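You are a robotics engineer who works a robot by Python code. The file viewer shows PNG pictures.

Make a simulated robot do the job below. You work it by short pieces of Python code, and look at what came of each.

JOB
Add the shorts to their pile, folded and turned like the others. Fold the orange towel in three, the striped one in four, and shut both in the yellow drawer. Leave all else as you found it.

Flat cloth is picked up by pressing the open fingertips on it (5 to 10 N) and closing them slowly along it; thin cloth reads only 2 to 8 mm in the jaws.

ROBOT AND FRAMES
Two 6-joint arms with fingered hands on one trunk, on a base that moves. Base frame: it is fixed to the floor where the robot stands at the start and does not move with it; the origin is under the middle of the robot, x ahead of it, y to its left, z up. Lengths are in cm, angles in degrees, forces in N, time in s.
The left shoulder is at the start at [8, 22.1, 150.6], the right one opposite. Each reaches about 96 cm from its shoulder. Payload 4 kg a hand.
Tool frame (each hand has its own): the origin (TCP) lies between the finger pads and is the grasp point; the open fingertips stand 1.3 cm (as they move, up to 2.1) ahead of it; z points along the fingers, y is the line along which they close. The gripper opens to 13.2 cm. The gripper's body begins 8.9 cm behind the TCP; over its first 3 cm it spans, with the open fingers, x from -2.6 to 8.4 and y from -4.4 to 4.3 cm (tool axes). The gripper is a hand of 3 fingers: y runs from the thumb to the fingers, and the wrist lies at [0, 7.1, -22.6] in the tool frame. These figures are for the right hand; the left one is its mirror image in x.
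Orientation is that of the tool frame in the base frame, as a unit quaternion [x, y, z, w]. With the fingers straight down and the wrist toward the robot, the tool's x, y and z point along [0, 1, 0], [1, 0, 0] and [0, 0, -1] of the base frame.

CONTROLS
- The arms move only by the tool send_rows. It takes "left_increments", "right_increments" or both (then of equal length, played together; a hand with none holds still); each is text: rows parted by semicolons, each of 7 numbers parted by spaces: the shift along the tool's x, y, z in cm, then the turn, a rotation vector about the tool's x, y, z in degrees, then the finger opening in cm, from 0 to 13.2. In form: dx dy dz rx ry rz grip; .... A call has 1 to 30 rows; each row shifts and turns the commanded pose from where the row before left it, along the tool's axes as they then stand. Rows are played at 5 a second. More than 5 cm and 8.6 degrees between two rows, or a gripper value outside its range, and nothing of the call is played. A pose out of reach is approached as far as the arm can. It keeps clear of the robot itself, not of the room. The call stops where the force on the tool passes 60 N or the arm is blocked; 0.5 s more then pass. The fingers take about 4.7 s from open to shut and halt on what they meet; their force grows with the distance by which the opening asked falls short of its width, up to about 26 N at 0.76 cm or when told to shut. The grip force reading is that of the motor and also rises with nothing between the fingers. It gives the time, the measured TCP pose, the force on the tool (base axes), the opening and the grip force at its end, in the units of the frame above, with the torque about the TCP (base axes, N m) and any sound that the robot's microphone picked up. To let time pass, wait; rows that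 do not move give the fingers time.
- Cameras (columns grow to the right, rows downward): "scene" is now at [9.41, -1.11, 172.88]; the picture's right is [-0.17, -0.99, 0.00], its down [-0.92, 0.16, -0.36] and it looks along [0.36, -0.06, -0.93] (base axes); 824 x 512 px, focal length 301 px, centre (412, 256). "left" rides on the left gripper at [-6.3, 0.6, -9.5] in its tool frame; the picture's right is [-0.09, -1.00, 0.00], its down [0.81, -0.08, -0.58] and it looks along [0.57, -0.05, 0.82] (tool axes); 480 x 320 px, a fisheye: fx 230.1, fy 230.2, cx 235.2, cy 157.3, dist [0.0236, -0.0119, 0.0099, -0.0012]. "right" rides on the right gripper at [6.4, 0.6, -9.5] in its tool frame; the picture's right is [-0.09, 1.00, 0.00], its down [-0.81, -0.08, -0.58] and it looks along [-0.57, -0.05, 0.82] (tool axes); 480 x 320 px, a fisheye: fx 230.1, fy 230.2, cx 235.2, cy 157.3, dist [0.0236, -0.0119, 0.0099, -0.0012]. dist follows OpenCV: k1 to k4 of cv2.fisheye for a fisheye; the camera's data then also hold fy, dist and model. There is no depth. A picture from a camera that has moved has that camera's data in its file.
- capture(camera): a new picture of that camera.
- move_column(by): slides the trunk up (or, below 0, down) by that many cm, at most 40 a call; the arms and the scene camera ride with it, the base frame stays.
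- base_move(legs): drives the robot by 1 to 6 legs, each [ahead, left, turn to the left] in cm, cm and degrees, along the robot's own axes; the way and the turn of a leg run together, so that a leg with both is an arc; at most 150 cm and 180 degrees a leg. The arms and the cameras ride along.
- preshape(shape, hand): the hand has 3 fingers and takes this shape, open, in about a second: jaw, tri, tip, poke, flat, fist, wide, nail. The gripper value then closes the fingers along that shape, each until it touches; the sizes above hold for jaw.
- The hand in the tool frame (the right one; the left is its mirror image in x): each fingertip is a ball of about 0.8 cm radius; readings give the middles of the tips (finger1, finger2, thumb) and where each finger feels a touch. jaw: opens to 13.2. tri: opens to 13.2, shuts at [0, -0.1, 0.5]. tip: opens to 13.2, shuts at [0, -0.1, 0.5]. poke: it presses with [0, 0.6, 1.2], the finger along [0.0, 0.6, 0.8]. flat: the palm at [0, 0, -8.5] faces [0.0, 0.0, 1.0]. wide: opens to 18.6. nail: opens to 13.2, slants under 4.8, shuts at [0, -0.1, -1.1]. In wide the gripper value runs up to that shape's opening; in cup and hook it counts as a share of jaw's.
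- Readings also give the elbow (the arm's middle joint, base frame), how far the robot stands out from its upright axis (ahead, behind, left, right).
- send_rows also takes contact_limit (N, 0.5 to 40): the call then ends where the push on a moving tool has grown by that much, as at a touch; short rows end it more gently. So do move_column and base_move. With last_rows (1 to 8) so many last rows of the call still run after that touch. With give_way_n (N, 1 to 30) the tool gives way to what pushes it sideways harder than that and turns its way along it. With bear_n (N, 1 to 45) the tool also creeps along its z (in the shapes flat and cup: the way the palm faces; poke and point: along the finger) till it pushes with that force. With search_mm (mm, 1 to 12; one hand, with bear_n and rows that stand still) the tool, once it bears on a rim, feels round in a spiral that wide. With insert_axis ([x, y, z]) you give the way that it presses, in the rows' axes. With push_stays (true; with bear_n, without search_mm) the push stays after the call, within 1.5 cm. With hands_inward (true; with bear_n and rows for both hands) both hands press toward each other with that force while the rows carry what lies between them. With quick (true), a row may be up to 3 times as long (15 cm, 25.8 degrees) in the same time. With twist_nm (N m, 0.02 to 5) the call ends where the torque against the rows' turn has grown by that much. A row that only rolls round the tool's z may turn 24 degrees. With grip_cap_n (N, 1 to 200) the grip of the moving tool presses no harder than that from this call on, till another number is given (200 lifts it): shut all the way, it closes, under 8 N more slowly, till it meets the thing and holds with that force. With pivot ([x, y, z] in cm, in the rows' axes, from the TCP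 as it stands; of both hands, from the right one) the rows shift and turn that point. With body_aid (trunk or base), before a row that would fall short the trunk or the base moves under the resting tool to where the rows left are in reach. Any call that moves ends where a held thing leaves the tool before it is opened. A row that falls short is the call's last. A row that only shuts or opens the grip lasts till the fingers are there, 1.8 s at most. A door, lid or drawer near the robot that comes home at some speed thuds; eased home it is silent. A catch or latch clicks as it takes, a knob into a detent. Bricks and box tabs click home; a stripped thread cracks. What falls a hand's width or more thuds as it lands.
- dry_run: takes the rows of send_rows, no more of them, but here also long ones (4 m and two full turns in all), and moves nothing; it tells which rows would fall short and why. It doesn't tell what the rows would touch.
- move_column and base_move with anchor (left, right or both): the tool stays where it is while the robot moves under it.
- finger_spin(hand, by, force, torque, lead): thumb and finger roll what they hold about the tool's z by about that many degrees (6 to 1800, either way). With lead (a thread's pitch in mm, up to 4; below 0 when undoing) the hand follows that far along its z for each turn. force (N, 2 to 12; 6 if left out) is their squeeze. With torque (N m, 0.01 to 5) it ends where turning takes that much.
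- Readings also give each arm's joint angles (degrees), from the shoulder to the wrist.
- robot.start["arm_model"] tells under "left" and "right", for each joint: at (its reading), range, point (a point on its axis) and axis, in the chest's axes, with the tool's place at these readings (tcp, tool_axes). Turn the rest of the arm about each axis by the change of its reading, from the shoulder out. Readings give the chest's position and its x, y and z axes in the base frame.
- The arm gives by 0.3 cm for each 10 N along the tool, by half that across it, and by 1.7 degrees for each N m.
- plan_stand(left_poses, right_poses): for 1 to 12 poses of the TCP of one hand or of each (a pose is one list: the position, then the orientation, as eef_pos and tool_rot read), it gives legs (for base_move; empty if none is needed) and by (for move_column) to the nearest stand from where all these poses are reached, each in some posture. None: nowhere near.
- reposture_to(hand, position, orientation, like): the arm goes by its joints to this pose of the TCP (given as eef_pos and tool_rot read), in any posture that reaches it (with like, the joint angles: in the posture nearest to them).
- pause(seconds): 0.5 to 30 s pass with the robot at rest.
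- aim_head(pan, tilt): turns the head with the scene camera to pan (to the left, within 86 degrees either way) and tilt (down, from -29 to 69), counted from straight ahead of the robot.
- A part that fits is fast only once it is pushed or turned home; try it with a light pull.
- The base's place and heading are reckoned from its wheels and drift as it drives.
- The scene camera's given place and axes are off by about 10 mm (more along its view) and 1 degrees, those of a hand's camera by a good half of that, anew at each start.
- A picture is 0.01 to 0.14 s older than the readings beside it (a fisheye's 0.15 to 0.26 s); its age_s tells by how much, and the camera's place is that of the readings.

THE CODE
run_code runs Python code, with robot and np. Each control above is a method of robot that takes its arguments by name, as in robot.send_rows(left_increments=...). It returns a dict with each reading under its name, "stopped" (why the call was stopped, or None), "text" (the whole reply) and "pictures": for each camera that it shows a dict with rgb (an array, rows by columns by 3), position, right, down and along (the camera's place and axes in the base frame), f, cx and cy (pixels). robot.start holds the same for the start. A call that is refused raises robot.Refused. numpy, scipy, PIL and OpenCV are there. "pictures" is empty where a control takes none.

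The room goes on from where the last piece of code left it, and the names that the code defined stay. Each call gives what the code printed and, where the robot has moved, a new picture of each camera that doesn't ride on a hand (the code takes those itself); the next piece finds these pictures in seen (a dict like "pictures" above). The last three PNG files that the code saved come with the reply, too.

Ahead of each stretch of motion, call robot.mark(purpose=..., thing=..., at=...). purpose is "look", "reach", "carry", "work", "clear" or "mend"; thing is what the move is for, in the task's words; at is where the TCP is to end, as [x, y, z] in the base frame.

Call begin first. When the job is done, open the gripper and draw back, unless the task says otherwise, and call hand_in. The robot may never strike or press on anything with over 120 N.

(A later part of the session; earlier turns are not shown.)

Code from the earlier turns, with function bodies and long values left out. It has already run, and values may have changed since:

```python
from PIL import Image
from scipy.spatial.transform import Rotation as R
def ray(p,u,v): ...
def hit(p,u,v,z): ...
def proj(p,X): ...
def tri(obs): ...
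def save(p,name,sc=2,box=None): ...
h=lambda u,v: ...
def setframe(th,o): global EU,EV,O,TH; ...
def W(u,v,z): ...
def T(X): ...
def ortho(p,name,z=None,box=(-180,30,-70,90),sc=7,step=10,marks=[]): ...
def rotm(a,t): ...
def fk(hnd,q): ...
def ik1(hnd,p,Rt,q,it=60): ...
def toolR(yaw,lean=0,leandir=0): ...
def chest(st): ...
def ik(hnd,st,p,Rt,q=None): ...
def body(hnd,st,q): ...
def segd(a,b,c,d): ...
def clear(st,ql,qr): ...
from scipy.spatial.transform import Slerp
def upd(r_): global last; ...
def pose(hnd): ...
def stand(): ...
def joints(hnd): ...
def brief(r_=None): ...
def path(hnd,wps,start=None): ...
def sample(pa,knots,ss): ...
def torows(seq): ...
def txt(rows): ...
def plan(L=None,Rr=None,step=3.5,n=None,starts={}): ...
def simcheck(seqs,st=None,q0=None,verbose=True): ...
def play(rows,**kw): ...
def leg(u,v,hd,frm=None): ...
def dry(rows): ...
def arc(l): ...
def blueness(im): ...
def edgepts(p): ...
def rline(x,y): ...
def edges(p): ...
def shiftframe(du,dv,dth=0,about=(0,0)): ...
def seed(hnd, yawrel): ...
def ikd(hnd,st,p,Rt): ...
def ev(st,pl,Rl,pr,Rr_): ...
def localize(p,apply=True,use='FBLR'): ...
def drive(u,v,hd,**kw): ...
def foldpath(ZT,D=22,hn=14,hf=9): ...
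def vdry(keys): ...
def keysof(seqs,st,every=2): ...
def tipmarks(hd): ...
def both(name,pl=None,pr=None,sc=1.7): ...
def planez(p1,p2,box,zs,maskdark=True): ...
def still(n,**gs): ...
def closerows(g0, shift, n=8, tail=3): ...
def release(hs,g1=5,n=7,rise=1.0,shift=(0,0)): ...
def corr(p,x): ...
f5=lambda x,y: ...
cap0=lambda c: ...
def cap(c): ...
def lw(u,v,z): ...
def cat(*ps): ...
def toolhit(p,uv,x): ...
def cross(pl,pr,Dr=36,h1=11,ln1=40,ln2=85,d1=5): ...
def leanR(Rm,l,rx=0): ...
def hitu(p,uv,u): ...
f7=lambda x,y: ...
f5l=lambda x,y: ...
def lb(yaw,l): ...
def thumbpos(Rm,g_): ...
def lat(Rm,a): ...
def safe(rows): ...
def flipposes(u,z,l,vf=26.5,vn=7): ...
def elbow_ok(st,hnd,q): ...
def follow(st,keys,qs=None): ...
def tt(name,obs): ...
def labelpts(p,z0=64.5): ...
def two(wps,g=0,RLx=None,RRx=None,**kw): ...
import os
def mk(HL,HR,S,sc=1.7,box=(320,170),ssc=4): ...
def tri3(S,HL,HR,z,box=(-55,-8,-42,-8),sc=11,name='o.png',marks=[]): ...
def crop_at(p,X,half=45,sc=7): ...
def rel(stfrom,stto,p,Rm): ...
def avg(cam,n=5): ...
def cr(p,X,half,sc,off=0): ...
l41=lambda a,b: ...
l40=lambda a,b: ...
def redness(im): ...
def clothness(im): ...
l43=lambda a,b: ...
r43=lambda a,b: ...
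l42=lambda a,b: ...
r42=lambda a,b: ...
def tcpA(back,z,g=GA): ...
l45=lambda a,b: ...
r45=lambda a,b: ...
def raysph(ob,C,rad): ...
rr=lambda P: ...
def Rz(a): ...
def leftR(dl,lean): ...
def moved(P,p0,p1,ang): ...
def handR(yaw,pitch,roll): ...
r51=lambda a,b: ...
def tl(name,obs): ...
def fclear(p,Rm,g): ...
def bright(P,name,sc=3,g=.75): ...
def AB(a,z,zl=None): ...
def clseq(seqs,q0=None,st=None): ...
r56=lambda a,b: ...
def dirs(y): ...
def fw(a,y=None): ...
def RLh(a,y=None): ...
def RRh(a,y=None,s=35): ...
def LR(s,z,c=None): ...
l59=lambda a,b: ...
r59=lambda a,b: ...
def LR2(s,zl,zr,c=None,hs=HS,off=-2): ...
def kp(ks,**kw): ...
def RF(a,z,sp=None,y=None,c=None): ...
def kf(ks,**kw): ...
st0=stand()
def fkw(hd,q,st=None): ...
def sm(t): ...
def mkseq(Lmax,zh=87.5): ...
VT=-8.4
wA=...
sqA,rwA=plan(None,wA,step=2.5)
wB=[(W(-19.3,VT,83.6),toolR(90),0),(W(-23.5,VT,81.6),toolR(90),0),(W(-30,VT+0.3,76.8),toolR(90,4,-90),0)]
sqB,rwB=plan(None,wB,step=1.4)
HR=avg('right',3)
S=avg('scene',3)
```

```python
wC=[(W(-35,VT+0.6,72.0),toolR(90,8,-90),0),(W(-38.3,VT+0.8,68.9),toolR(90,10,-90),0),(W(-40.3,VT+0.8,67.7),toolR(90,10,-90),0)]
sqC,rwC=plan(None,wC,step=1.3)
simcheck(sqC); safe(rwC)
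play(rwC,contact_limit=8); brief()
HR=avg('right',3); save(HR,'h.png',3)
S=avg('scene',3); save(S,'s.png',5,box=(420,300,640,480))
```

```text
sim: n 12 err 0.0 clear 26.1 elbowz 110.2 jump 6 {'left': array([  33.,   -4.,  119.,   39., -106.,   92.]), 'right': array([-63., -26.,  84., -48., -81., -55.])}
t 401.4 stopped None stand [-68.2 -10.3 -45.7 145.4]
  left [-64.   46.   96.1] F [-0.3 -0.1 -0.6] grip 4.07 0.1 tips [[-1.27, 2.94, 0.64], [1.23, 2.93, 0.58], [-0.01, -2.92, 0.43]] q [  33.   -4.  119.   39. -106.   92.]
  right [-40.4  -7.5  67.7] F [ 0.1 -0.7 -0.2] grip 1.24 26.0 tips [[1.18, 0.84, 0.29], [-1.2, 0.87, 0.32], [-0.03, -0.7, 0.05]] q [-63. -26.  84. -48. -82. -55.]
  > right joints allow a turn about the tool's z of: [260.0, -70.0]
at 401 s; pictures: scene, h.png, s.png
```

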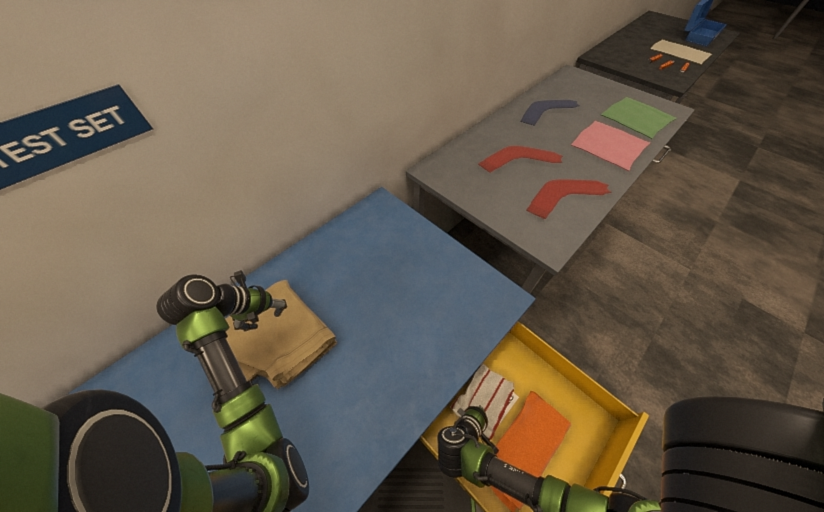

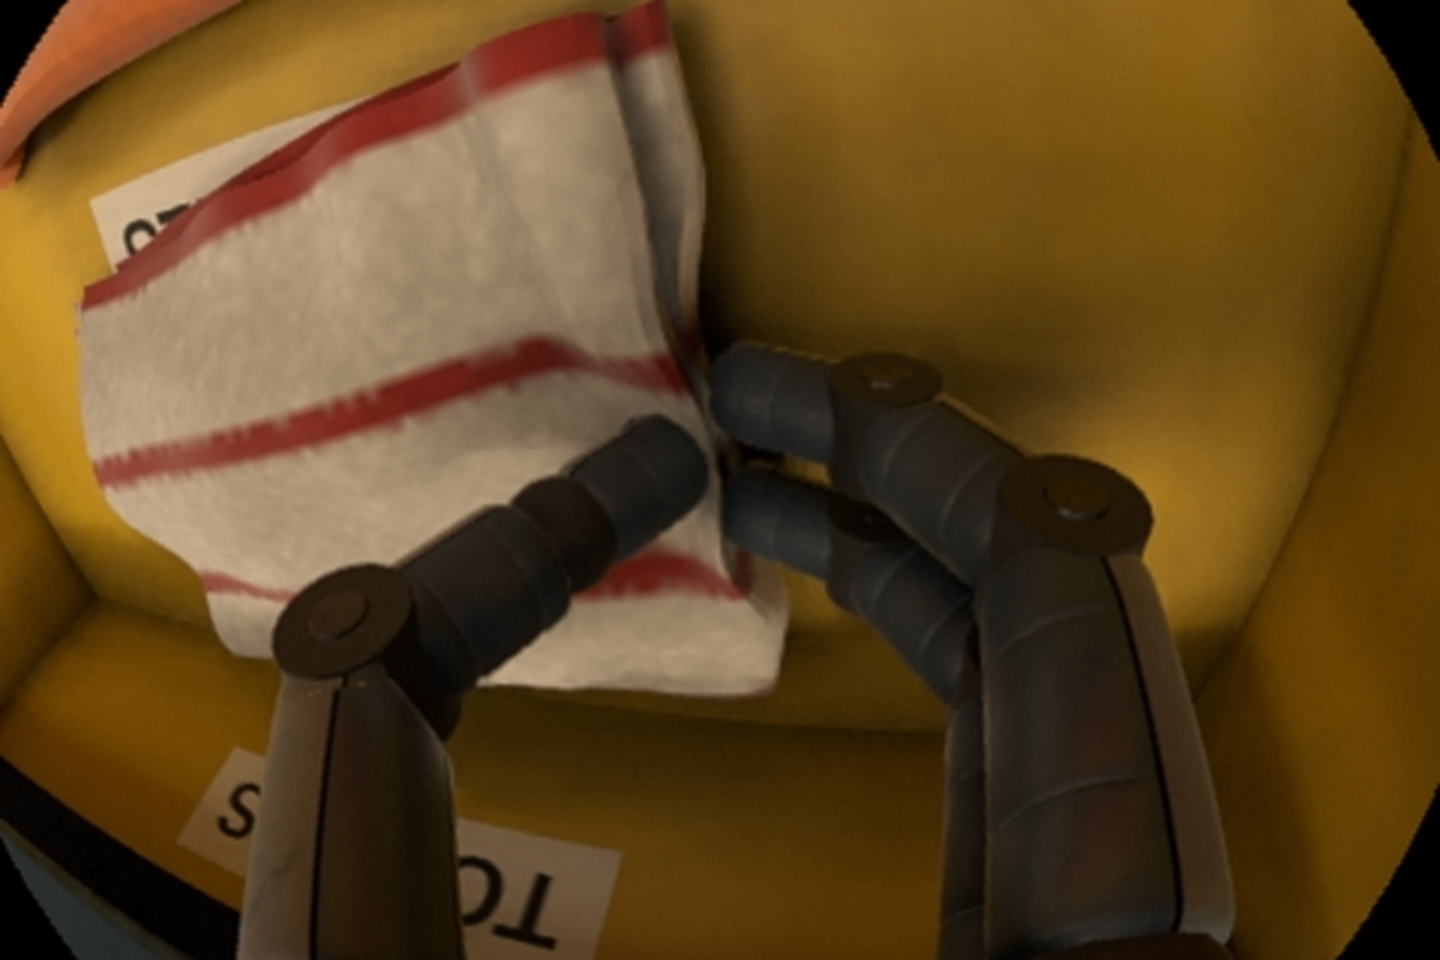

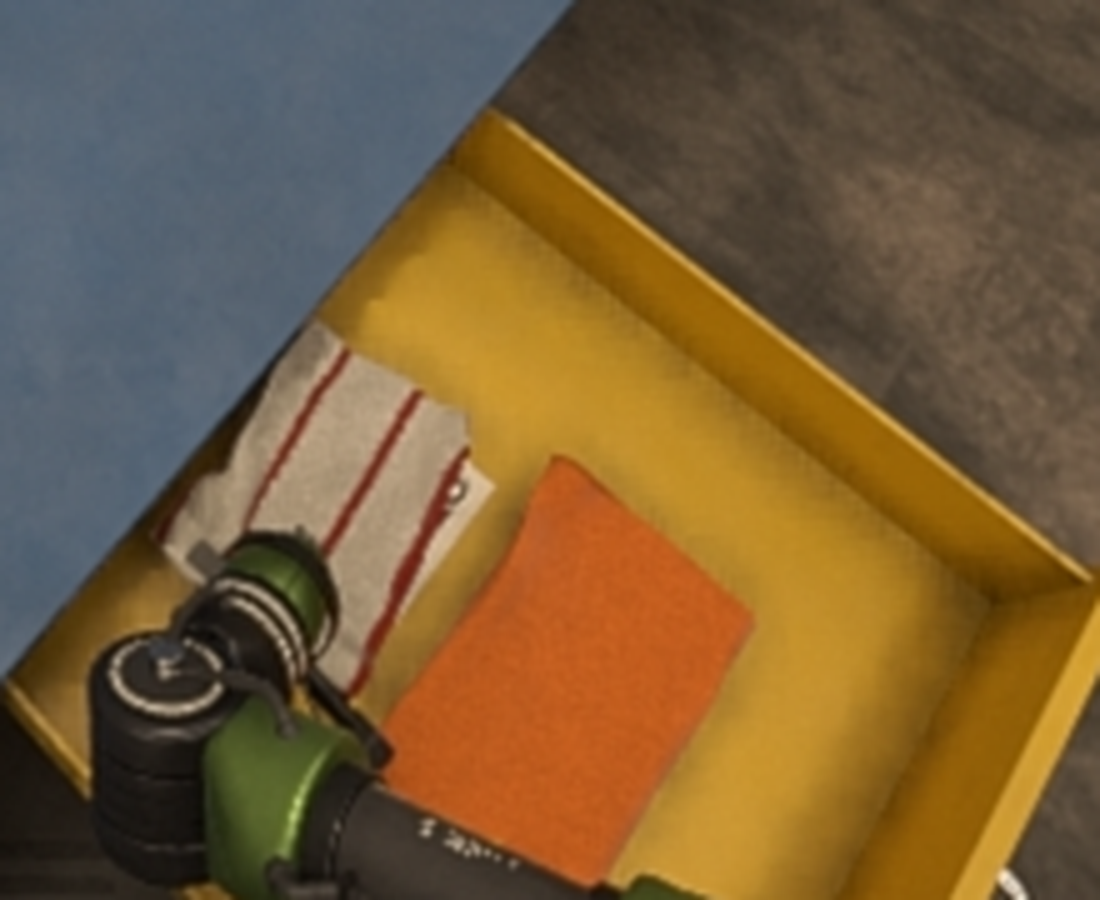

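```python
rw=release(['right'],g1=4.0,n=8,rise=0.4,shift=(-3.6,0))
for x in rw['right']: x[3]=-0.6   # take out half of the lean on the way
p,Rm=pose('right')
for x in rw['right']:
    p=p+Rm@x[:3]; Rm=Rm@R.from_rotvec(np.radians(x[3:6])).as_matrix()
print(np.round(T(p),1),np.degrees(np.arccos(-Rm[2,2])))
safe(rw)
robot.mark(purpose='clear',thing='striped towel',at=list(map(float,p)))
assert np.degrees(np.arccos(-Rm[2,2]))<8
play(rw); brief()
HR=avg('right',3); save(HR,'h.png',3)
S=avg('scene',3); save(S,'s.png',5,box=(420,300,640,480))
```

```text
[-43.9  -7.5  68.2] 5.198170725682301
t 403.4 stopped None stand [-68.2 -10.3 -45.7 145.4]
  left [-64.   46.   96.1] F [-0.4  0.  -0.6] grip 4.07 0.1 tips [[-1.27, 2.94, 0.64], [1.23, 2.93, 0.58], [-0.01, -2.92, 0.43]] q [  33.   -4.  119.   39. -106.   92.]
  right [-43.9  -7.5  68.2] F [ 0.8 -1.3 -0.9] grip 3.86 0.1 tips [[1.18, 2.86, 0.48], [-1.15, 2.82, 0.55], [0.0, -2.93, 0.46]] q [-70. -27.  87. -41. -85. -52.]
  > right joints allow a turn about the tool's z of: [260.0, -70.0]
at 403 s; pictures: scene, h.png, s.png
```

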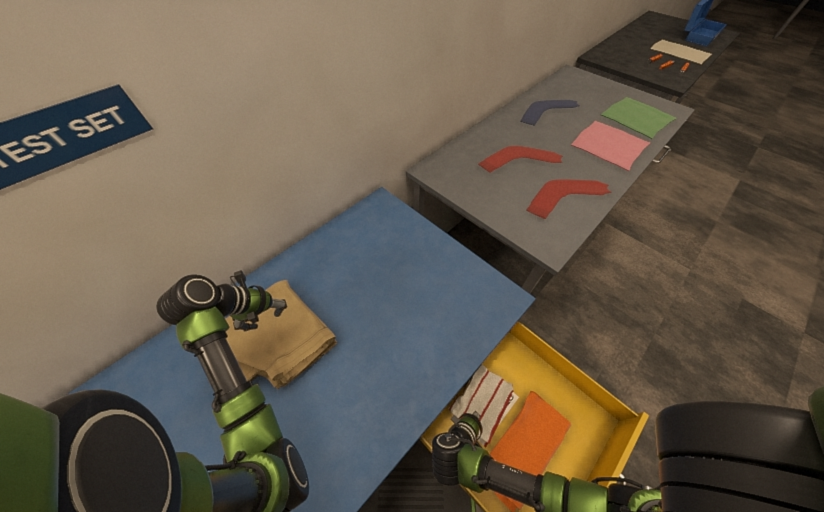

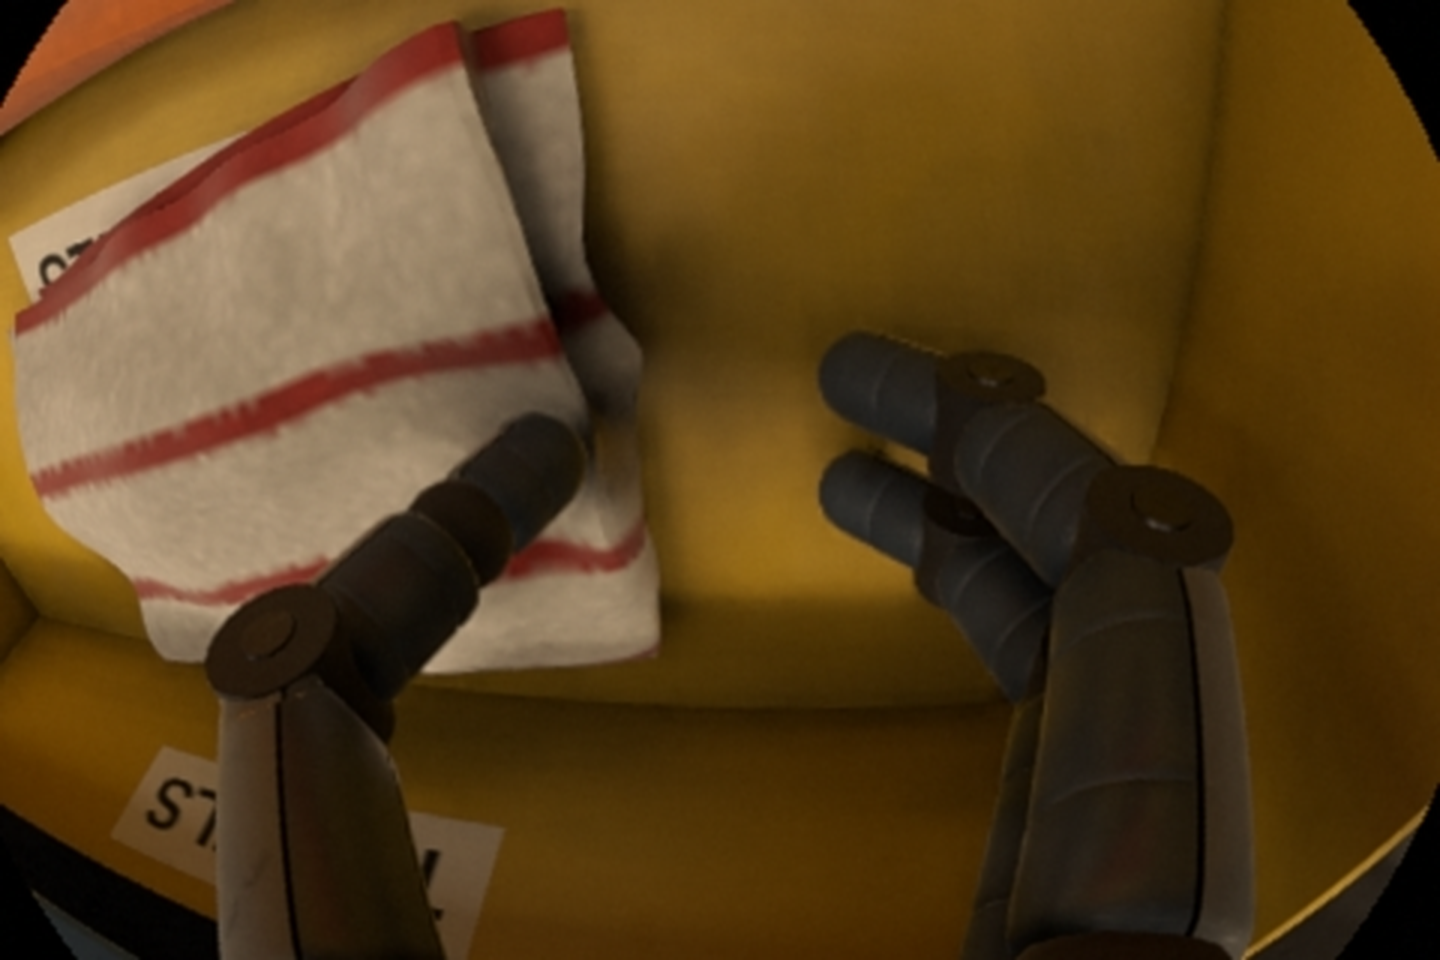

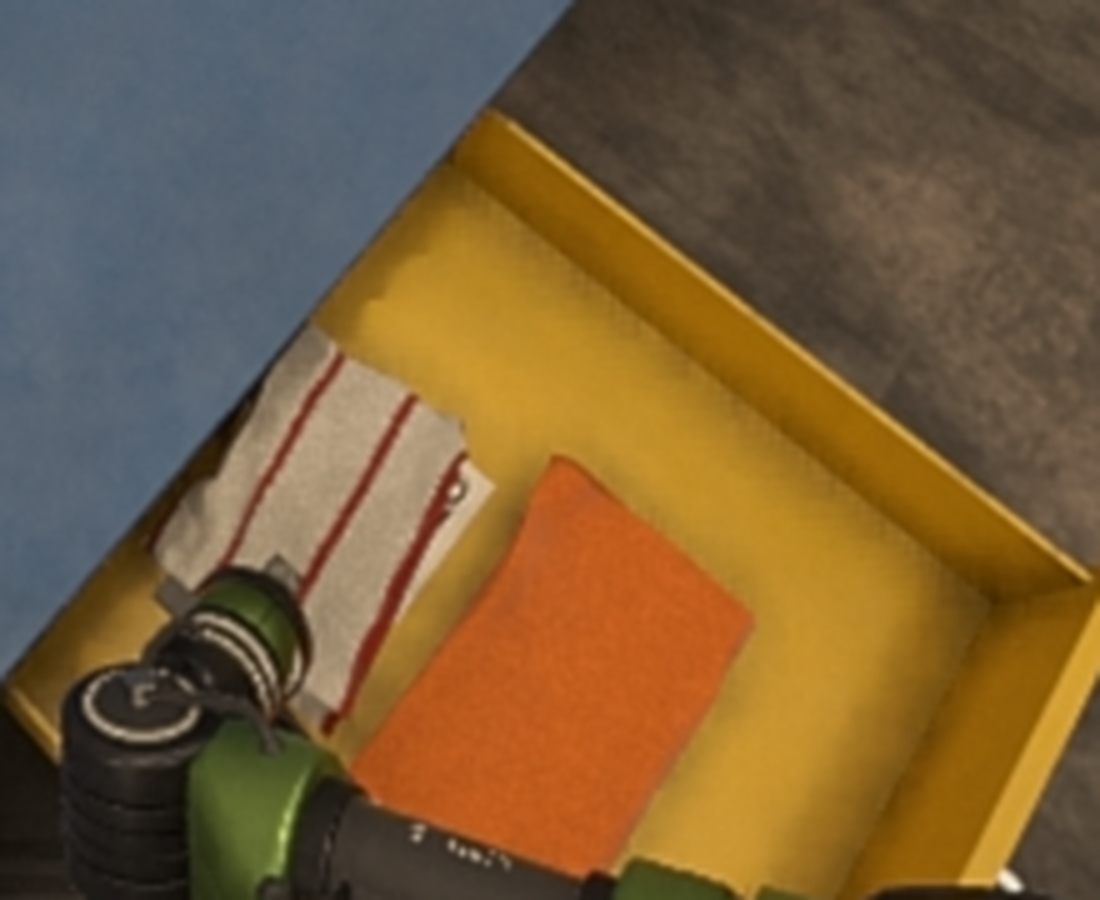

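```python
sq,rw=plan(None,[(W(-43.5,-7.8,72.5),toolR(90,3,-90),4),(W(-39,-11,78),toolR(90),4),(W(-33,-16,80.5),toolR(90),4)],step=2.8)
simcheck(sq); safe(rw)
robot.mark(purpose='clear',thing='striped towel',at=list(map(float,sq['right'][-1][0])))
play(rw); brief()
HR=avg('right',5); save(HR,'h.png',3)
S=avg('scene',5); save(S,'s.png',7,box=(420,330,600,480))
a=ortho(S,'/tmp/a.png',z=66.3,box=(-52,-14,-24,6),sc=22,step=5); b=ortho(HR,'/tmp/b.png',z=66.3,box=(-52,-14,-24,6),sc=22,step=5)
Image.fromarray(np.hstack([np.array(Image.open('/tmp/a.png')),np.array(Image.open('/tmp/b.png'))])).save('o.png'); os.remove('/tmp/a.png');os.remove('/tmp/b.png')
```

```text
sim: n 9 err 0.0 clear 23.2 elbowz 110.2 jump 17 {'left': array([  33.,   -4.,  119.,   39., -106.,   92.]), 'right': array([  11.,  -44.,  119.,  -31.,  -44., -130.])}
Traceback (most recent call last):
  File "code195", line 2, in <module>
    simcheck(sq); safe(rw)
                  ~~~~^^^^
  File "code85", line 7, in safe
    if not d_.startswith('every'): raise RuntimeError(d_[:600])
                                   ^^^^^^^^^^^^^^^^^^^^^^^^^^^^
RuntimeError: right hand would fall short: row 9 (row 9: the arm would meet the robot's body; short by 0.4 cm and 0.0 degrees; the last pose is in reach with the trunk moved by 10.0 cm; with body_aid the robot looks for a place from which the rows are in reach)
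right fingertips at the last pose, as now bent (base frame): [[60.9, 0.4, 80.0], [62.6, 2.1, 80.0], [65.8, -2.8, 80.0]]
at 403 s; pictures: scene
```

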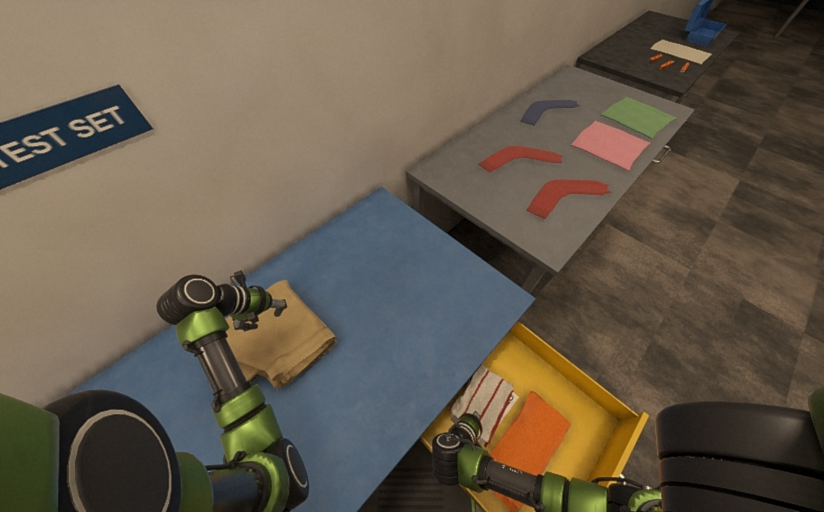

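```python
st0=stand(); qn=joints('right')
def chain(hd,poses,st,q):
    out=[]
    pp=[fkw(hd,q,st)]+poses
    for (pa,Ra),(pb,Rb) in zip(pp[:-1],pp[1:]):
        sl=Slerp([0,1],R.from_matrix([Ra,Rb])); w=0
        for t in np.linspace(0,1,8)[1:]:
            q,e=ik(hd,st,pa+(pb-pa)*t,sl(t).as_matrix(),q); w=max(w,e)
        out.append((np.round(q),round(w,1)))
    return out
for yw,ln in ((90,45),(45,45),(0,45),(0,30),(-45,45),(-90,45),(135,40)):
  for uu in (-31,-17):
    Rp=toolR(yw,ln,0)
    ps=[(W(-40,-8,76),toolR(90)),(W(-24,-12,81),toolR(90)),(W(-16,-30,82),toolR((90+yw)/2,ln/2,0)),(W(uu,-47,81),Rp),(W(uu,-44,73.5),Rp),(W(uu,-22,73.5),Rp),(W(uu,0,73.5),Rp)]
    o=chain('right',ps,st0,qn); print(yw,ln,uu,[x[1] for x in o],o[4][0],o[5][0],o[6][0])
```

```text
90 45 -31 [0, 0, np.float64(21.2), np.float64(31.5), np.float64(40.3), np.float64(37.2), np.float64(32.5)] [ 106.   32.   14.   50.  -74. -171.] [ 105.   -9.   70.   56.  -83. -171.] [  31.  -30.   88.   80.  -23. -171.]
90 45 -17 [0, 0, np.float64(21.2), np.float64(32.4), np.float64(40.1), np.float64(39.8), np.float64(26.8)] [ 106.   41.    3.   62.  -69. -171.] [  83.    2.   61.   63.  -67. -171.] [  36.  -13.   77.   68.  -28. -171.]
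45 45 -31 [0, 0, np.float64(8.2), np.float64(13.2), np.float64(14.8), np.float64(13.8), np.float64(5.8)] [ 106.    4.   66.   29.  -76. -171.] [  95.  -24.   91.   33.  -64. -171.] [  8. -30.  94.  -9. -35. -82.]
45 45 -17 [0, 0, np.float64(8.2), np.float64(8.7), np.float64(10.6), np.float64(8.9), 0] [  99.   18.   47.   34.  -64. -171.] [  73.   -9.   80.   30.  -56. -166.] [  26.  -12.   83.    6.  -40. -109.]
0 45 -31 [0, 0, 0, np.float64(3.3), np.float64(3.1), np.float64(0.5), 0] [ 106.    4.   69.    2.  -77. -155.] [  81.  -22.   93.    4.  -74. -128.] [ 13. -24.  94.   5. -68. -61.]
0 45 -17 [0, 0, 0, 0, 0, 0, 0] [  93.   19.   48.    3.  -71. -140.] [  66.   -4.   78.    5.  -75. -113.] [ 26.  -6.  79.   5. -72. -74.]
0 30 -31 [0, 0, 0, np.float64(0.7), np.float64(0.5), 0, 0] [ 105.   -5.   83.   -5.  -69. -149.] [  66.  -28.  100.  -10.  -69. -109.] [  1. -21.  96.  -7. -82. -45.]
0 30 -17 [0, 0, 0, 0, 0, 0, 0] [  88.    9.   67.   -8.  -69. -131.] [  56.   -8.   85.  -10.  -75. -100.] [ 17.  -4.  81.  -9. -82. -61.]
-45 45 -31 [0, 0, 0, 0, 0, 0, 0] [ 104.   12.   56.  -16.  -94. -113.] [  77.  -14.   84.   -4. -100.  -89.] [ 23. -18.  87.  22. -91. -39.]
-45 45 -17 [0, 0, 0, 0, np.float64(0.5), 0, 0] [ 90.  35.  17. -10. -81. -97.] [  66.    5.   64.    2. -100.  -78.] [ 31.   2.  68.  19. -94. -45.]
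-90 45 -31 [0, 0, 0, np.float64(5.9), np.float64(4.7), np.float64(60.5), np.float64(66.6)] [ 104.   33.   12.  -16. -101.  -71.] [ 95.  22.  20. -15. -97. 171.] [ 76.  15.  10.  16. -87. 171.]
-90 45 -17 [0, 0, 0, np.float64(1.9), np.float64(5.2), np.float64(4.0), np.float64(0.4)] [  91.   30.   30.   -5. -114.  -63.] [  69.   16.   43.   14. -114.  -43.] [  37.    8.   53.   40. -104.  -15.]
135 40 -31 [0, 0, np.float64(31.2), np.float64(54.7), np.float64(58.7), np.float64(60.3), np.float64(59.1)] [ 106.   30.   23.   54.  -98. -171.] [  95.   15.   34.   63.  -92. -171.] [  54.  -13.   71.   84.  -65. -171.]
135 40 -17 [0, 0, np.float64(31.2), np.float64(51.5), np.float64(55.3), np.float64(57.4), np.float64(55.6)] [ 101.   54.    3.   66.  -90. -171.] [  82.   24.   28.   73.  -84. -171.] [  55.   25.   13.   95.  -64. -171.]
at 403 s; pictures: none, as the robot has not moved
```

```python
sq,rw=plan(None,[(W(-43.3,-7.8,72.5),toolR(90,3,-90),4),(W(-37,-9,78),toolR(85),4),(W(-24,-13,81),toolR(65),4)],step=3.0)
simcheck(sq); safe(rw)
robot.mark(purpose='clear',thing='striped towel',at=list(map(float,sq['right'][-1][0])))
play(rw); brief()
HR=avg('right',5); save(HR,'h.png',3)
S=avg('scene',5); save(S,'s.png',7,box=(420,330,600,480))
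a=ortho(S,'/tmp/a.png',z=66.3,box=(-52,-14,-24,6),sc=22,step=5); b=ortho(HR,'/tmp/b.png',z=66.3,box=(-52,-14,-24,6),sc=22,step=5)
Image.fromarray(np.hstack([np.array(Image.open('/tmp/a.png')),np.array(Image.open('/tmp/b.png'))])).save('o.png'); os.remove('/tmp/a.png');os.remove('/tmp/b.png')
```

```text
sim: n 10 err 0.0 clear 23.3 elbowz 110.2 jump 15 {'left': array([  33.,   -4.,  119.,   39., -106.,   92.]), 'right': array([  12.,  -27.,  112.,  -36.,  -66., -113.])}
t 405.8 stopped None stand [-68.2 -10.3 -45.7 145.4]
  left [-64.   46.   96.1] F [-0.2 -0.1 -0.8] grip 4.07 0.1 tips [[-1.27, 2.94, 0.64], [1.23, 2.93, 0.58], [-0.01, -2.92, 0.43]] q [  33.   -4.  119.   39. -106.   92.]
  right [-23.9 -13.1  80.9] F [-0.5 -0.4  0.4] grip 3.89 0.1 tips [[1.18, 2.86, 0.48], [-1.15, 2.82, 0.55], [0.0, -2.93, 0.46]] q [  12.  -28.  112.  -36.  -65. -113.]
  > right joints allow a turn about the tool's z of: [70.0, 0.0]
at 406 s; pictures: scene, h.png, s.png, o.png
```

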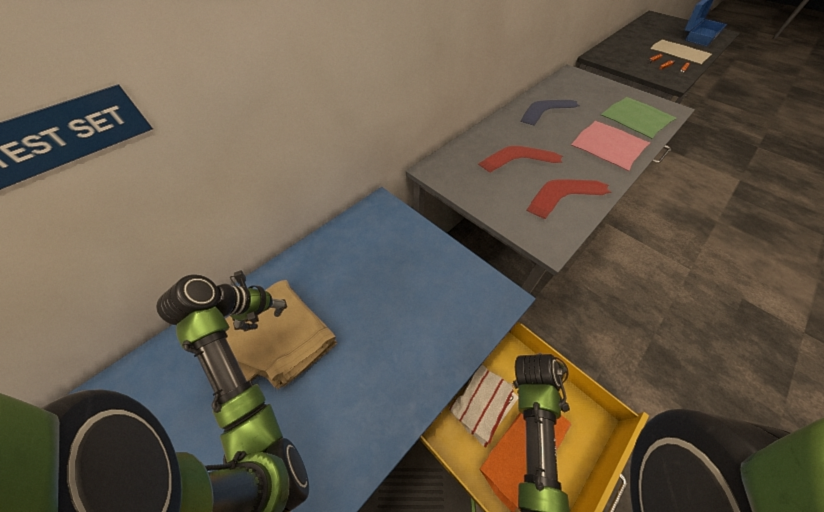

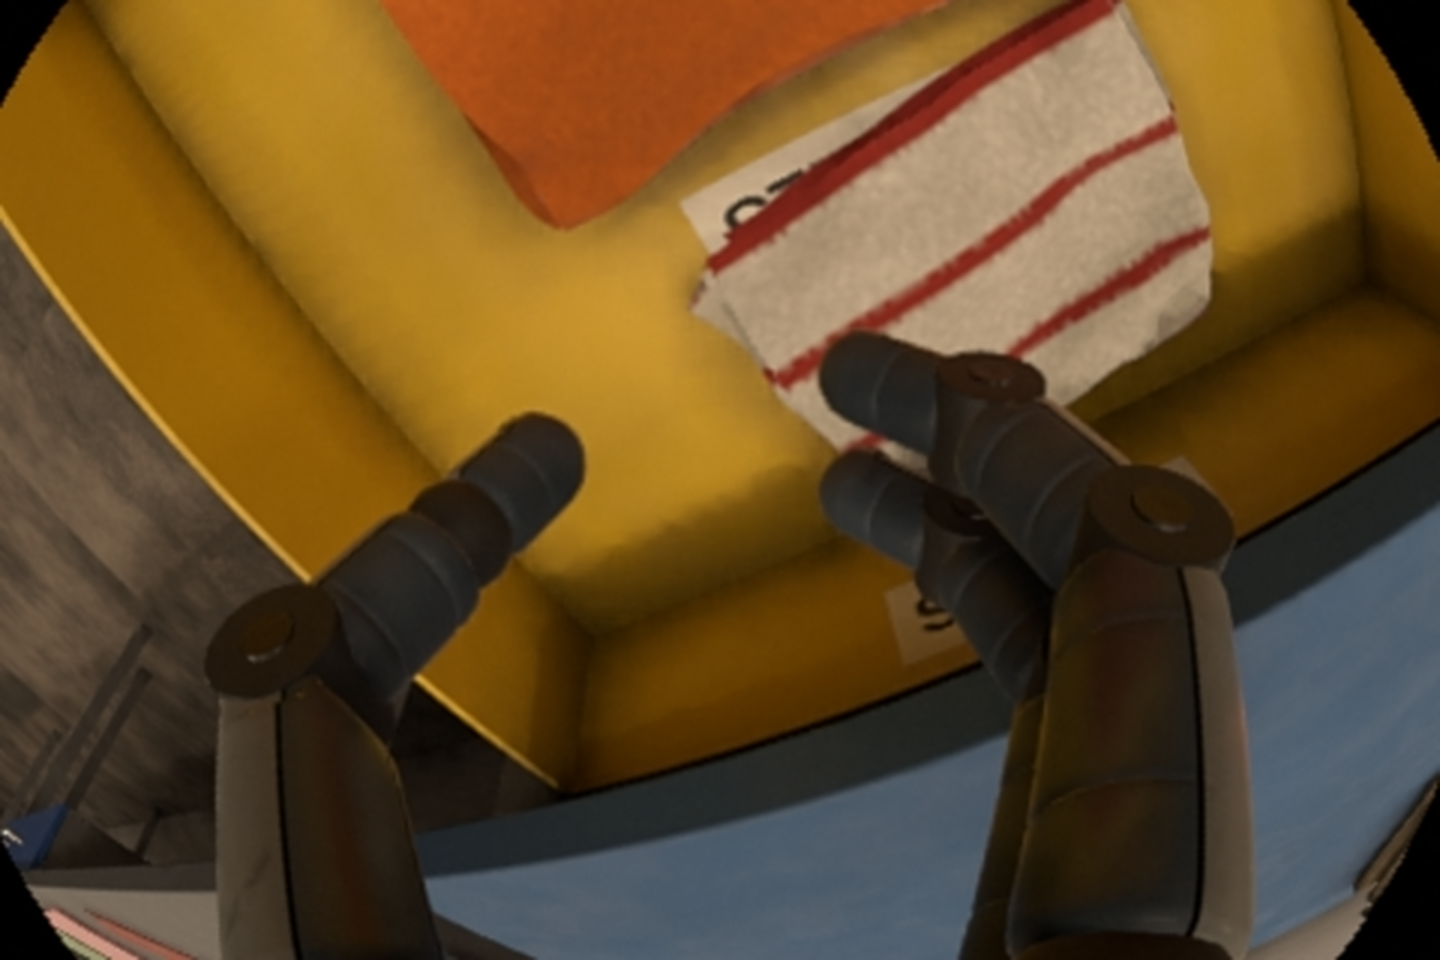

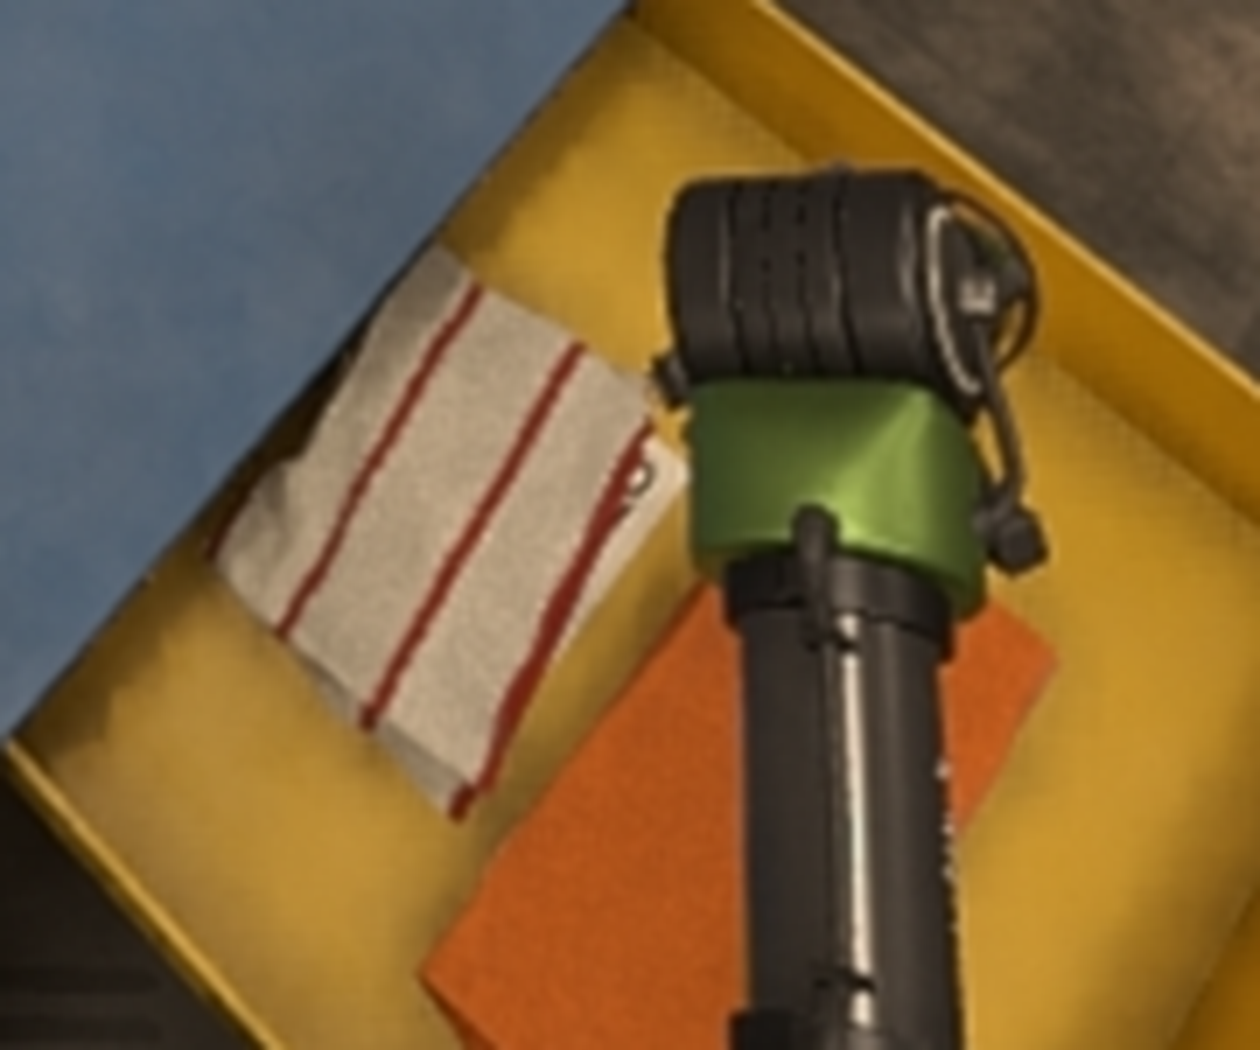

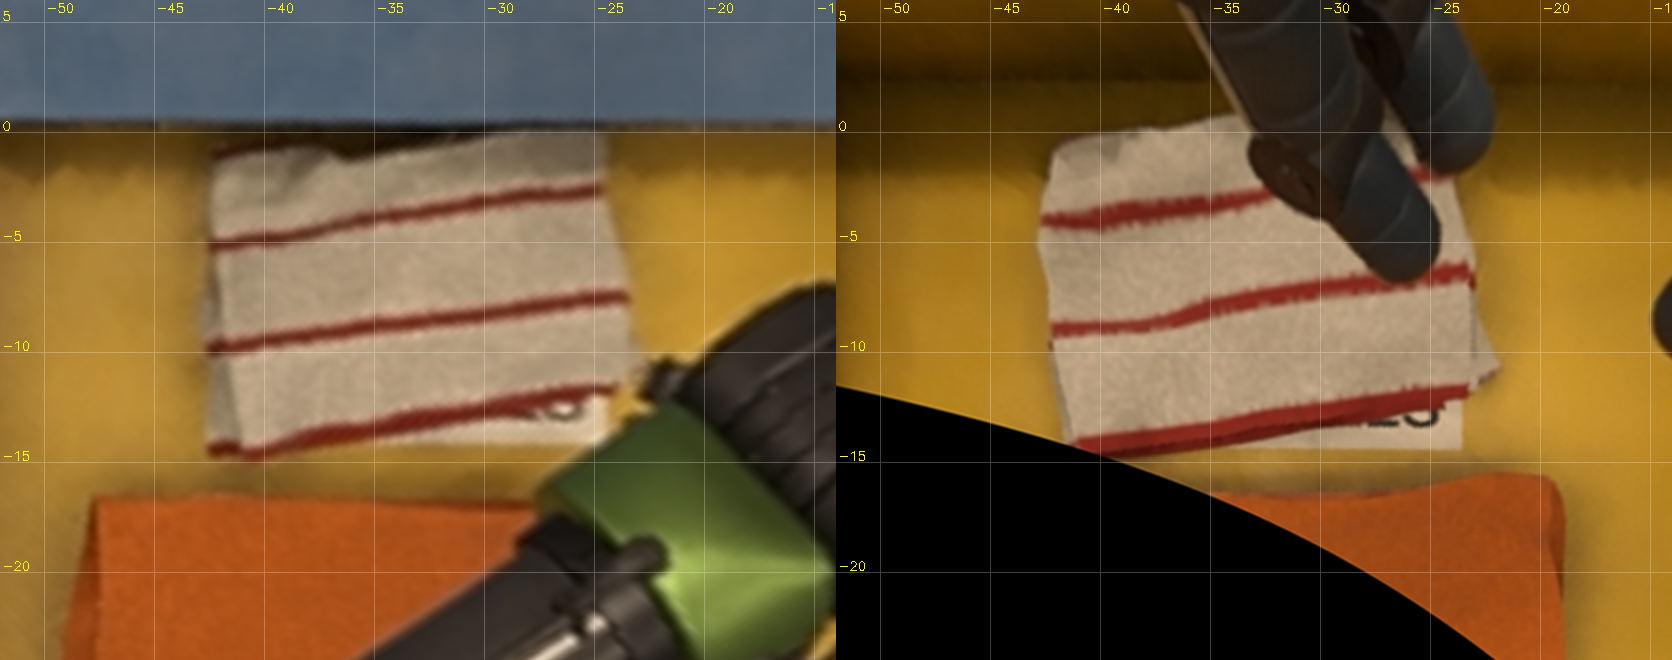

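```python
st0=stand(); qn=joints('right')
for uu in (-31,-24,-16):
  for yw,l0,l1 in ((-45,40,60),(-30,40,60),(-60,35,60),(-15,45,65),(-45,30,55)):
    ps=[(W(-19,-30,83),toolR(15,l0/2,0)),(W(uu,-47,82),toolR(yw,l0,0)),(W(uu,-45,73.5),toolR(yw,l0,0)),(W(uu,-22,73.5),toolR(yw,(l0+l1)/2,0)),(W(uu,1,73.5),toolR(yw,l1,0))]
    o=chain('right',ps,st0,qn)
    st_=('left',)
    seq=[pose('right')+(4,)]+[p+(4,) for p in ps]
    d_=robot.dry_run(right_increments=txt(torows(seq)))['text'].split('\n')[0][:150]
    print(uu,yw,l0,l1,[float(x[1]) for x in o],o[2][0],o[4][0],d_)
S=avg('scene',4); ortho(S,'o.png',z=76,box=(-50,2,-52,4),sc=16,step=5)
```

```text
-31 -45 40 60 [0.0, 0.0, 0.0, 0.0, 0.0] [ 103.   10.   61.  -18.  -92. -111.] [ 32. -16.  78.  31. -87. -56.] right hand would fall short: row 1, 2, 3, 4, 5 (row 1: the arm would meet the robot's body; short by 17.2 cm and 52.0 degrees; another posture of the 
-31 -30 40 60 [0.0, 0.0, 0.0, 0.0, 0.0] [ 104.    6.   66.  -14.  -86. -124.] [ 30. -19.  82.  28. -79. -65.] right hand would fall short: row 1, 2, 3, 4, 5 (row 1: the arm would meet the robot's body; short by 17.2 cm and 52.0 degrees; another posture of the 
-31 -60 35 60 [0.0, 0.0, 0.0, 0.0, 0.0] [101.  10.  60. -22. -99. -95.] [ 34. -14.  74.  36. -94. -48.] right hand would fall short: row 1, 2, 3, 4, 5 (row 1: the arm would meet the robot's body; short by 17.1 cm and 51.0 degrees; another posture of the 
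-31 -15 45 65 [0.0, 1.7, 1.6, 0.0, 0.0] [ 106.    7.   64.   -6.  -81. -140.] [ 32. -21.  82.  29. -68. -81.] right hand would fall short: row 1, 2, 3, 4, 5 (row 1: the arm would meet the robot's body; short by 17.2 cm and 53.0 degrees; another posture of the 
-31 -45 30 55 [0.0, 0.0, 0.0, 0.0, 0.0] [ 100.    3.   72.  -23.  -90. -105.] [ 28. -17.  82.  28. -88. -50.] right hand would fall short: row 1, 2, 3, 4, 5 (row 1: the arm would meet the robot's body; short by 17.1 cm and 51.0 degrees; another posture of the 
-24 -45 40 60 [0.0, 0.0, 0.0, 0.0, 0.0] [  95.   18.   49.  -15.  -91. -103.] [ 35.  -6.  70.  30. -90. -58.] right hand would fall short: row 1, 2, 3, 4, 5 (row 1: the arm would meet the robot's body; short by 17.2 cm and 52.0 degrees; another posture of the 
-24 -30 40 60 [0.0, 0.0, 0.0, 0.0, 0.0] [  96.   14.   56.  -12.  -85. -116.] [ 33.  -9.  74.  26. -82. -67.] right hand would fall short: row 1, 2, 3, 4, 5 (row 1: the arm would meet the robot's body; short by 17.2 cm and 52.0 degrees; another posture of the 
-24 -60 35 60 [0.0, 0.0, 0.0, 0.0, 0.0] [ 94.  18.  48. -18. -98. -88.] [ 37.  -3.  64.  35. -96. -49.] right hand would fall short: row 1, 2, 3, 4, 5 (row 1: the arm would meet the robot's body; short by 17.1 cm and 51.0 degrees; another posture of the 
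-24 -15 45 65 [0.0, 0.0, 0.0, 0.0, 0.0] [  99.   14.   55.   -5.  -80. -132.] [ 35. -11.  74.  28. -72. -82.] right hand would fall short: row 1, 2, 3, 4, 5 (row 1: the arm would meet the robot's body; short by 17.2 cm and 53.0 degrees; another posture of the 
-24 -45 30 55 [0.0, 0.0, 0.0, 0.0, 0.0] [ 92.  11.  62. -20. -91. -97.] [ 32.  -7.  73.  27. -91. -52.] right hand would fall short: row 1, 2, 3, 4, 5 (row 1: the arm would meet the robot's body; short by 17.1 cm and 51.0 degrees; another posture of the 
-16 -45 40 60 [0.0, 0.0, 0.0, 0.0, 0.0] [ 88.  36.  18. -13. -80. -94.] [ 37.   7.  55.  29. -89. -60.] right hand would fall short: row 1, 2, 3, 4, 5 (row 1: the arm would meet the robot's body; short by 17.2 cm and 52.0 degrees; another posture of the 
-16 -30 40 60 [0.0, 0.0, 0.0, 0.0, 0.0] [  89.   26.   37.  -11.  -80. -108.] [ 36.   3.  61.  26. -82. -69.] right hand would fall short: row 1, 2, 3, 4, 5 (row 1: the arm would meet the robot's body; short by 17.2 cm and 52.0 degrees; another posture of the 
-16 -60 35 60 [0.0, 0.0, 0.2, 157.6, 150.8] [ 87.  39.  12. -15. -84. -77.] [ 54. 123.   3.  34. 114. 171.] right hand would fall short: row 1, 2, 3, 4, 5 (row 1: the arm would meet the robot's body; short by 17.1 cm and 51.0 degrees; another posture of the 
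-16 -15 45 65 [0.0, 0.0, 0.0, 0.0, 0.0] [  91.   26.   36.   -3.  -73. -125.] [ 37.   1.  62.  28. -73. -84.] right hand would fall short: row 1, 2, 3, 4, 5 (row 1: the arm would meet the robot's body; short by 17.2 cm and 53.0 degrees; another posture of the 
-16 -45 30 55 [0.0, 0.0, 0.0, 0.0, 0.0] [ 85.  22.  45. -18. -88. -89.] [ 35.   6.  59.  26. -90. -55.] right hand would fall short: row 1, 2, 3, 4, 5 (row 1: the arm would meet the robot's body; short by 17.1 cm and 51.0 degrees; another posture of the
at 406 s; pictures: scene, o.png
```

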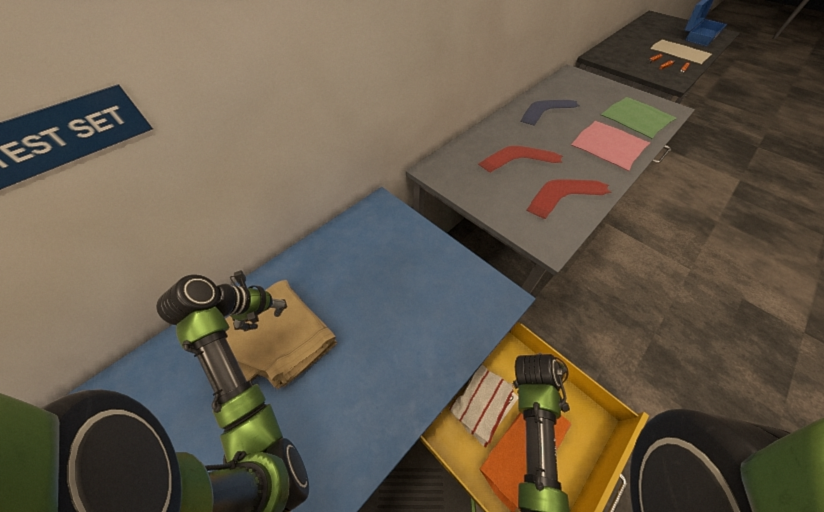

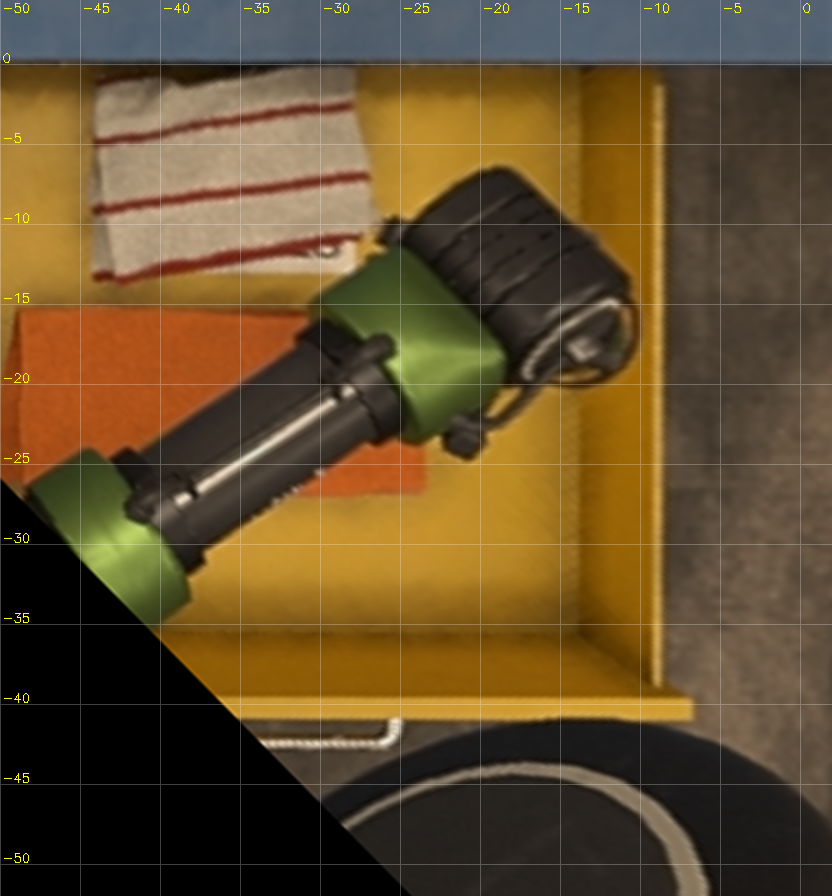

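```python
def tryp(ps):
    seq=[pose('right')+(4,)]+[p+(4,) for p in ps]
    o=chain('right',ps,st0,qn)
    d_=robot.dry_run(right_increments=txt(torows(seq)))['text'].split('\n')[0][:210]
    print([float(x[1]) for x in o],[tuple(int(a) for a in x[0][:3]) for x in o],'\n    ',d_)
for uu in (-24,-17):
  for yw,l0,l1 in ((-45,35,60),(-30,40,60)):
    ps=[(W(-14,-16,82.5),toolR(40,5,0)),(W(-10,-31,83.5),toolR(0,l0/2,0)),(W(uu+4,-47,82),toolR(yw,l0,0)),(W(uu,-45,73.5),toolR(yw,l0,0)),(W(uu,-32,73.5),toolR(yw,(3*l0+l1)/4,0)),(W(uu,-20,73.5),toolR(yw,(l0+l1)/2,0)),(W(uu,-10,73.5),toolR(yw,l1,0)),(W(uu,1,73.5),toolR(yw,l1,0))]
    print(uu,yw,l0,l1); tryp(ps)
```

```text
-24 -45 35 60
[0.0, 0.0, 0.0, 0.0, 0.0, 0.0, 0.0, 0.0] [(29, -13, 105), (60, 1, 94), (92, 16, 68), (94, 14, 56), (83, 2, 70), (68, -6, 75), (57, -6, 69), (35, -6, 70)] 
     right hand would fall short: row 1, 2, 3, 4, 5, 6, 7, 8 (row 1: the arm would meet the robot's body; short by 8.9 cm and 22.0 degrees; another posture of the arm reaches the last pose; with body_aid the robot l
-24 -30 40 60
[0.0, 0.0, 0.0, 0.0, 0.0, 0.0, 0.0, 0.0] [(29, -13, 105), (61, 1, 94), (94, 16, 69), (96, 14, 56), (85, 0, 72), (70, -8, 78), (57, -9, 74), (33, -9, 74)] 
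     right hand would fall short: row 1, 2, 3, 4, 5, 6, 7, 8 (row 1: the arm would meet the robot's body; short by 8.9 cm and 22.0 degrees; another posture of the arm reaches the last pose; with body_aid the robot l
-17 -45 35 60
[0.0, 0.0, 0.0, 0.0, 0.0, 0.0, 0.0, 0.0] [(29, -13, 105), (60, 1, 94), (86, 26, 53), (88, 25, 40), (77, 11, 58), (64, 5, 64), (55, 6, 56), (37, 5, 57)] 
     right hand would fall short: row 1, 2, 3, 4, 5, 6, 7, 8 (row 1: the arm would meet the robot's body; short by 8.9 cm and 22.0 degrees; another posture of the arm reaches the last pose; with body_aid the robot l
-17 -30 40 60
[0.0, 0.0, 0.0, 0.0, 0.0, 0.0, 0.0, 0.0] [(29, -13, 105), (61, 1, 94), (88, 25, 55), (90, 24, 41), (79, 10, 60), (65, 2, 67), (54, 2, 63), (36, 2, 63)] 
     right hand would fall short: row 1, 2, 3, 4, 5, 6, 7, 8 (row 1: the arm would meet the robot's body; short by 8.9 cm and 22.0 degrees; another posture of the arm reaches the last pose; with body_aid the robot l
at 406 s; pictures: scene
```

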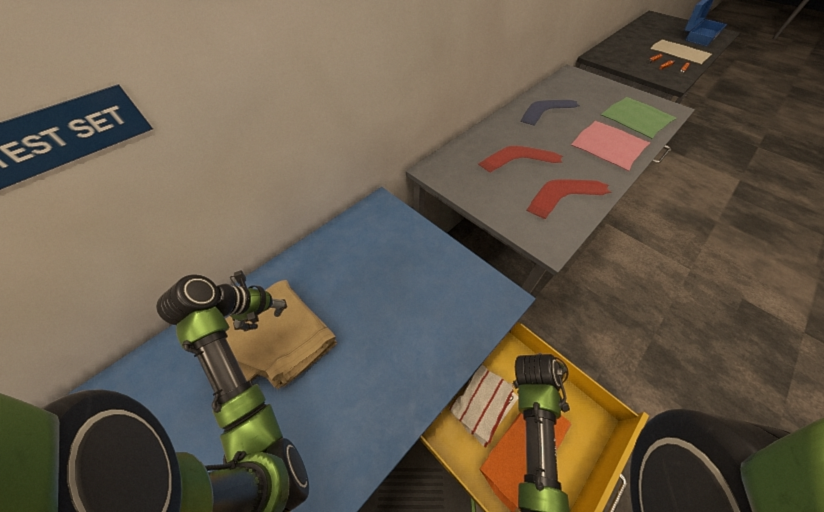

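```python
def tryq(qs):
    seq=[pose('right')+(4,)]; q=np.array(qn,float)
    for qq in qs:
        qq=np.array(qq,float)
        m=max(1,int(np.abs(qq-q).max()//14))
        for t in np.linspace(0,1,m+1)[1:]: seq.append(fkw('right',q+(qq-q)*t,st0)+(4,))
        q=qq
    return len(seq)-1,robot.dry_run(right_increments=txt(torows(seq)))['text'].split('\n')[0][:150]
print(np.round(qn))
for q2 in (-15,-5,5,15,25):
    r_=list(qn[3:])
    print(q2,tryq([[10,q2,90]+r_,[25,q2,90]+r_,[40,q2,90]+r_,[55,q2,90]+r_,[70,q2,90]+r_,[85,q2,90]+r_,[100,q2,90]+r_]))
```

```text
[  12.  -28.  112.  -36.  -65. -113.]
-15 (7, 'every row is in reach')
-5 (7, 'every row is in reach')
5 (8, 'every row is in reach')
15 (9, 'every row is in reach')
25 (9, 'every row is in reach')
at 406 s; pictures: scene
```

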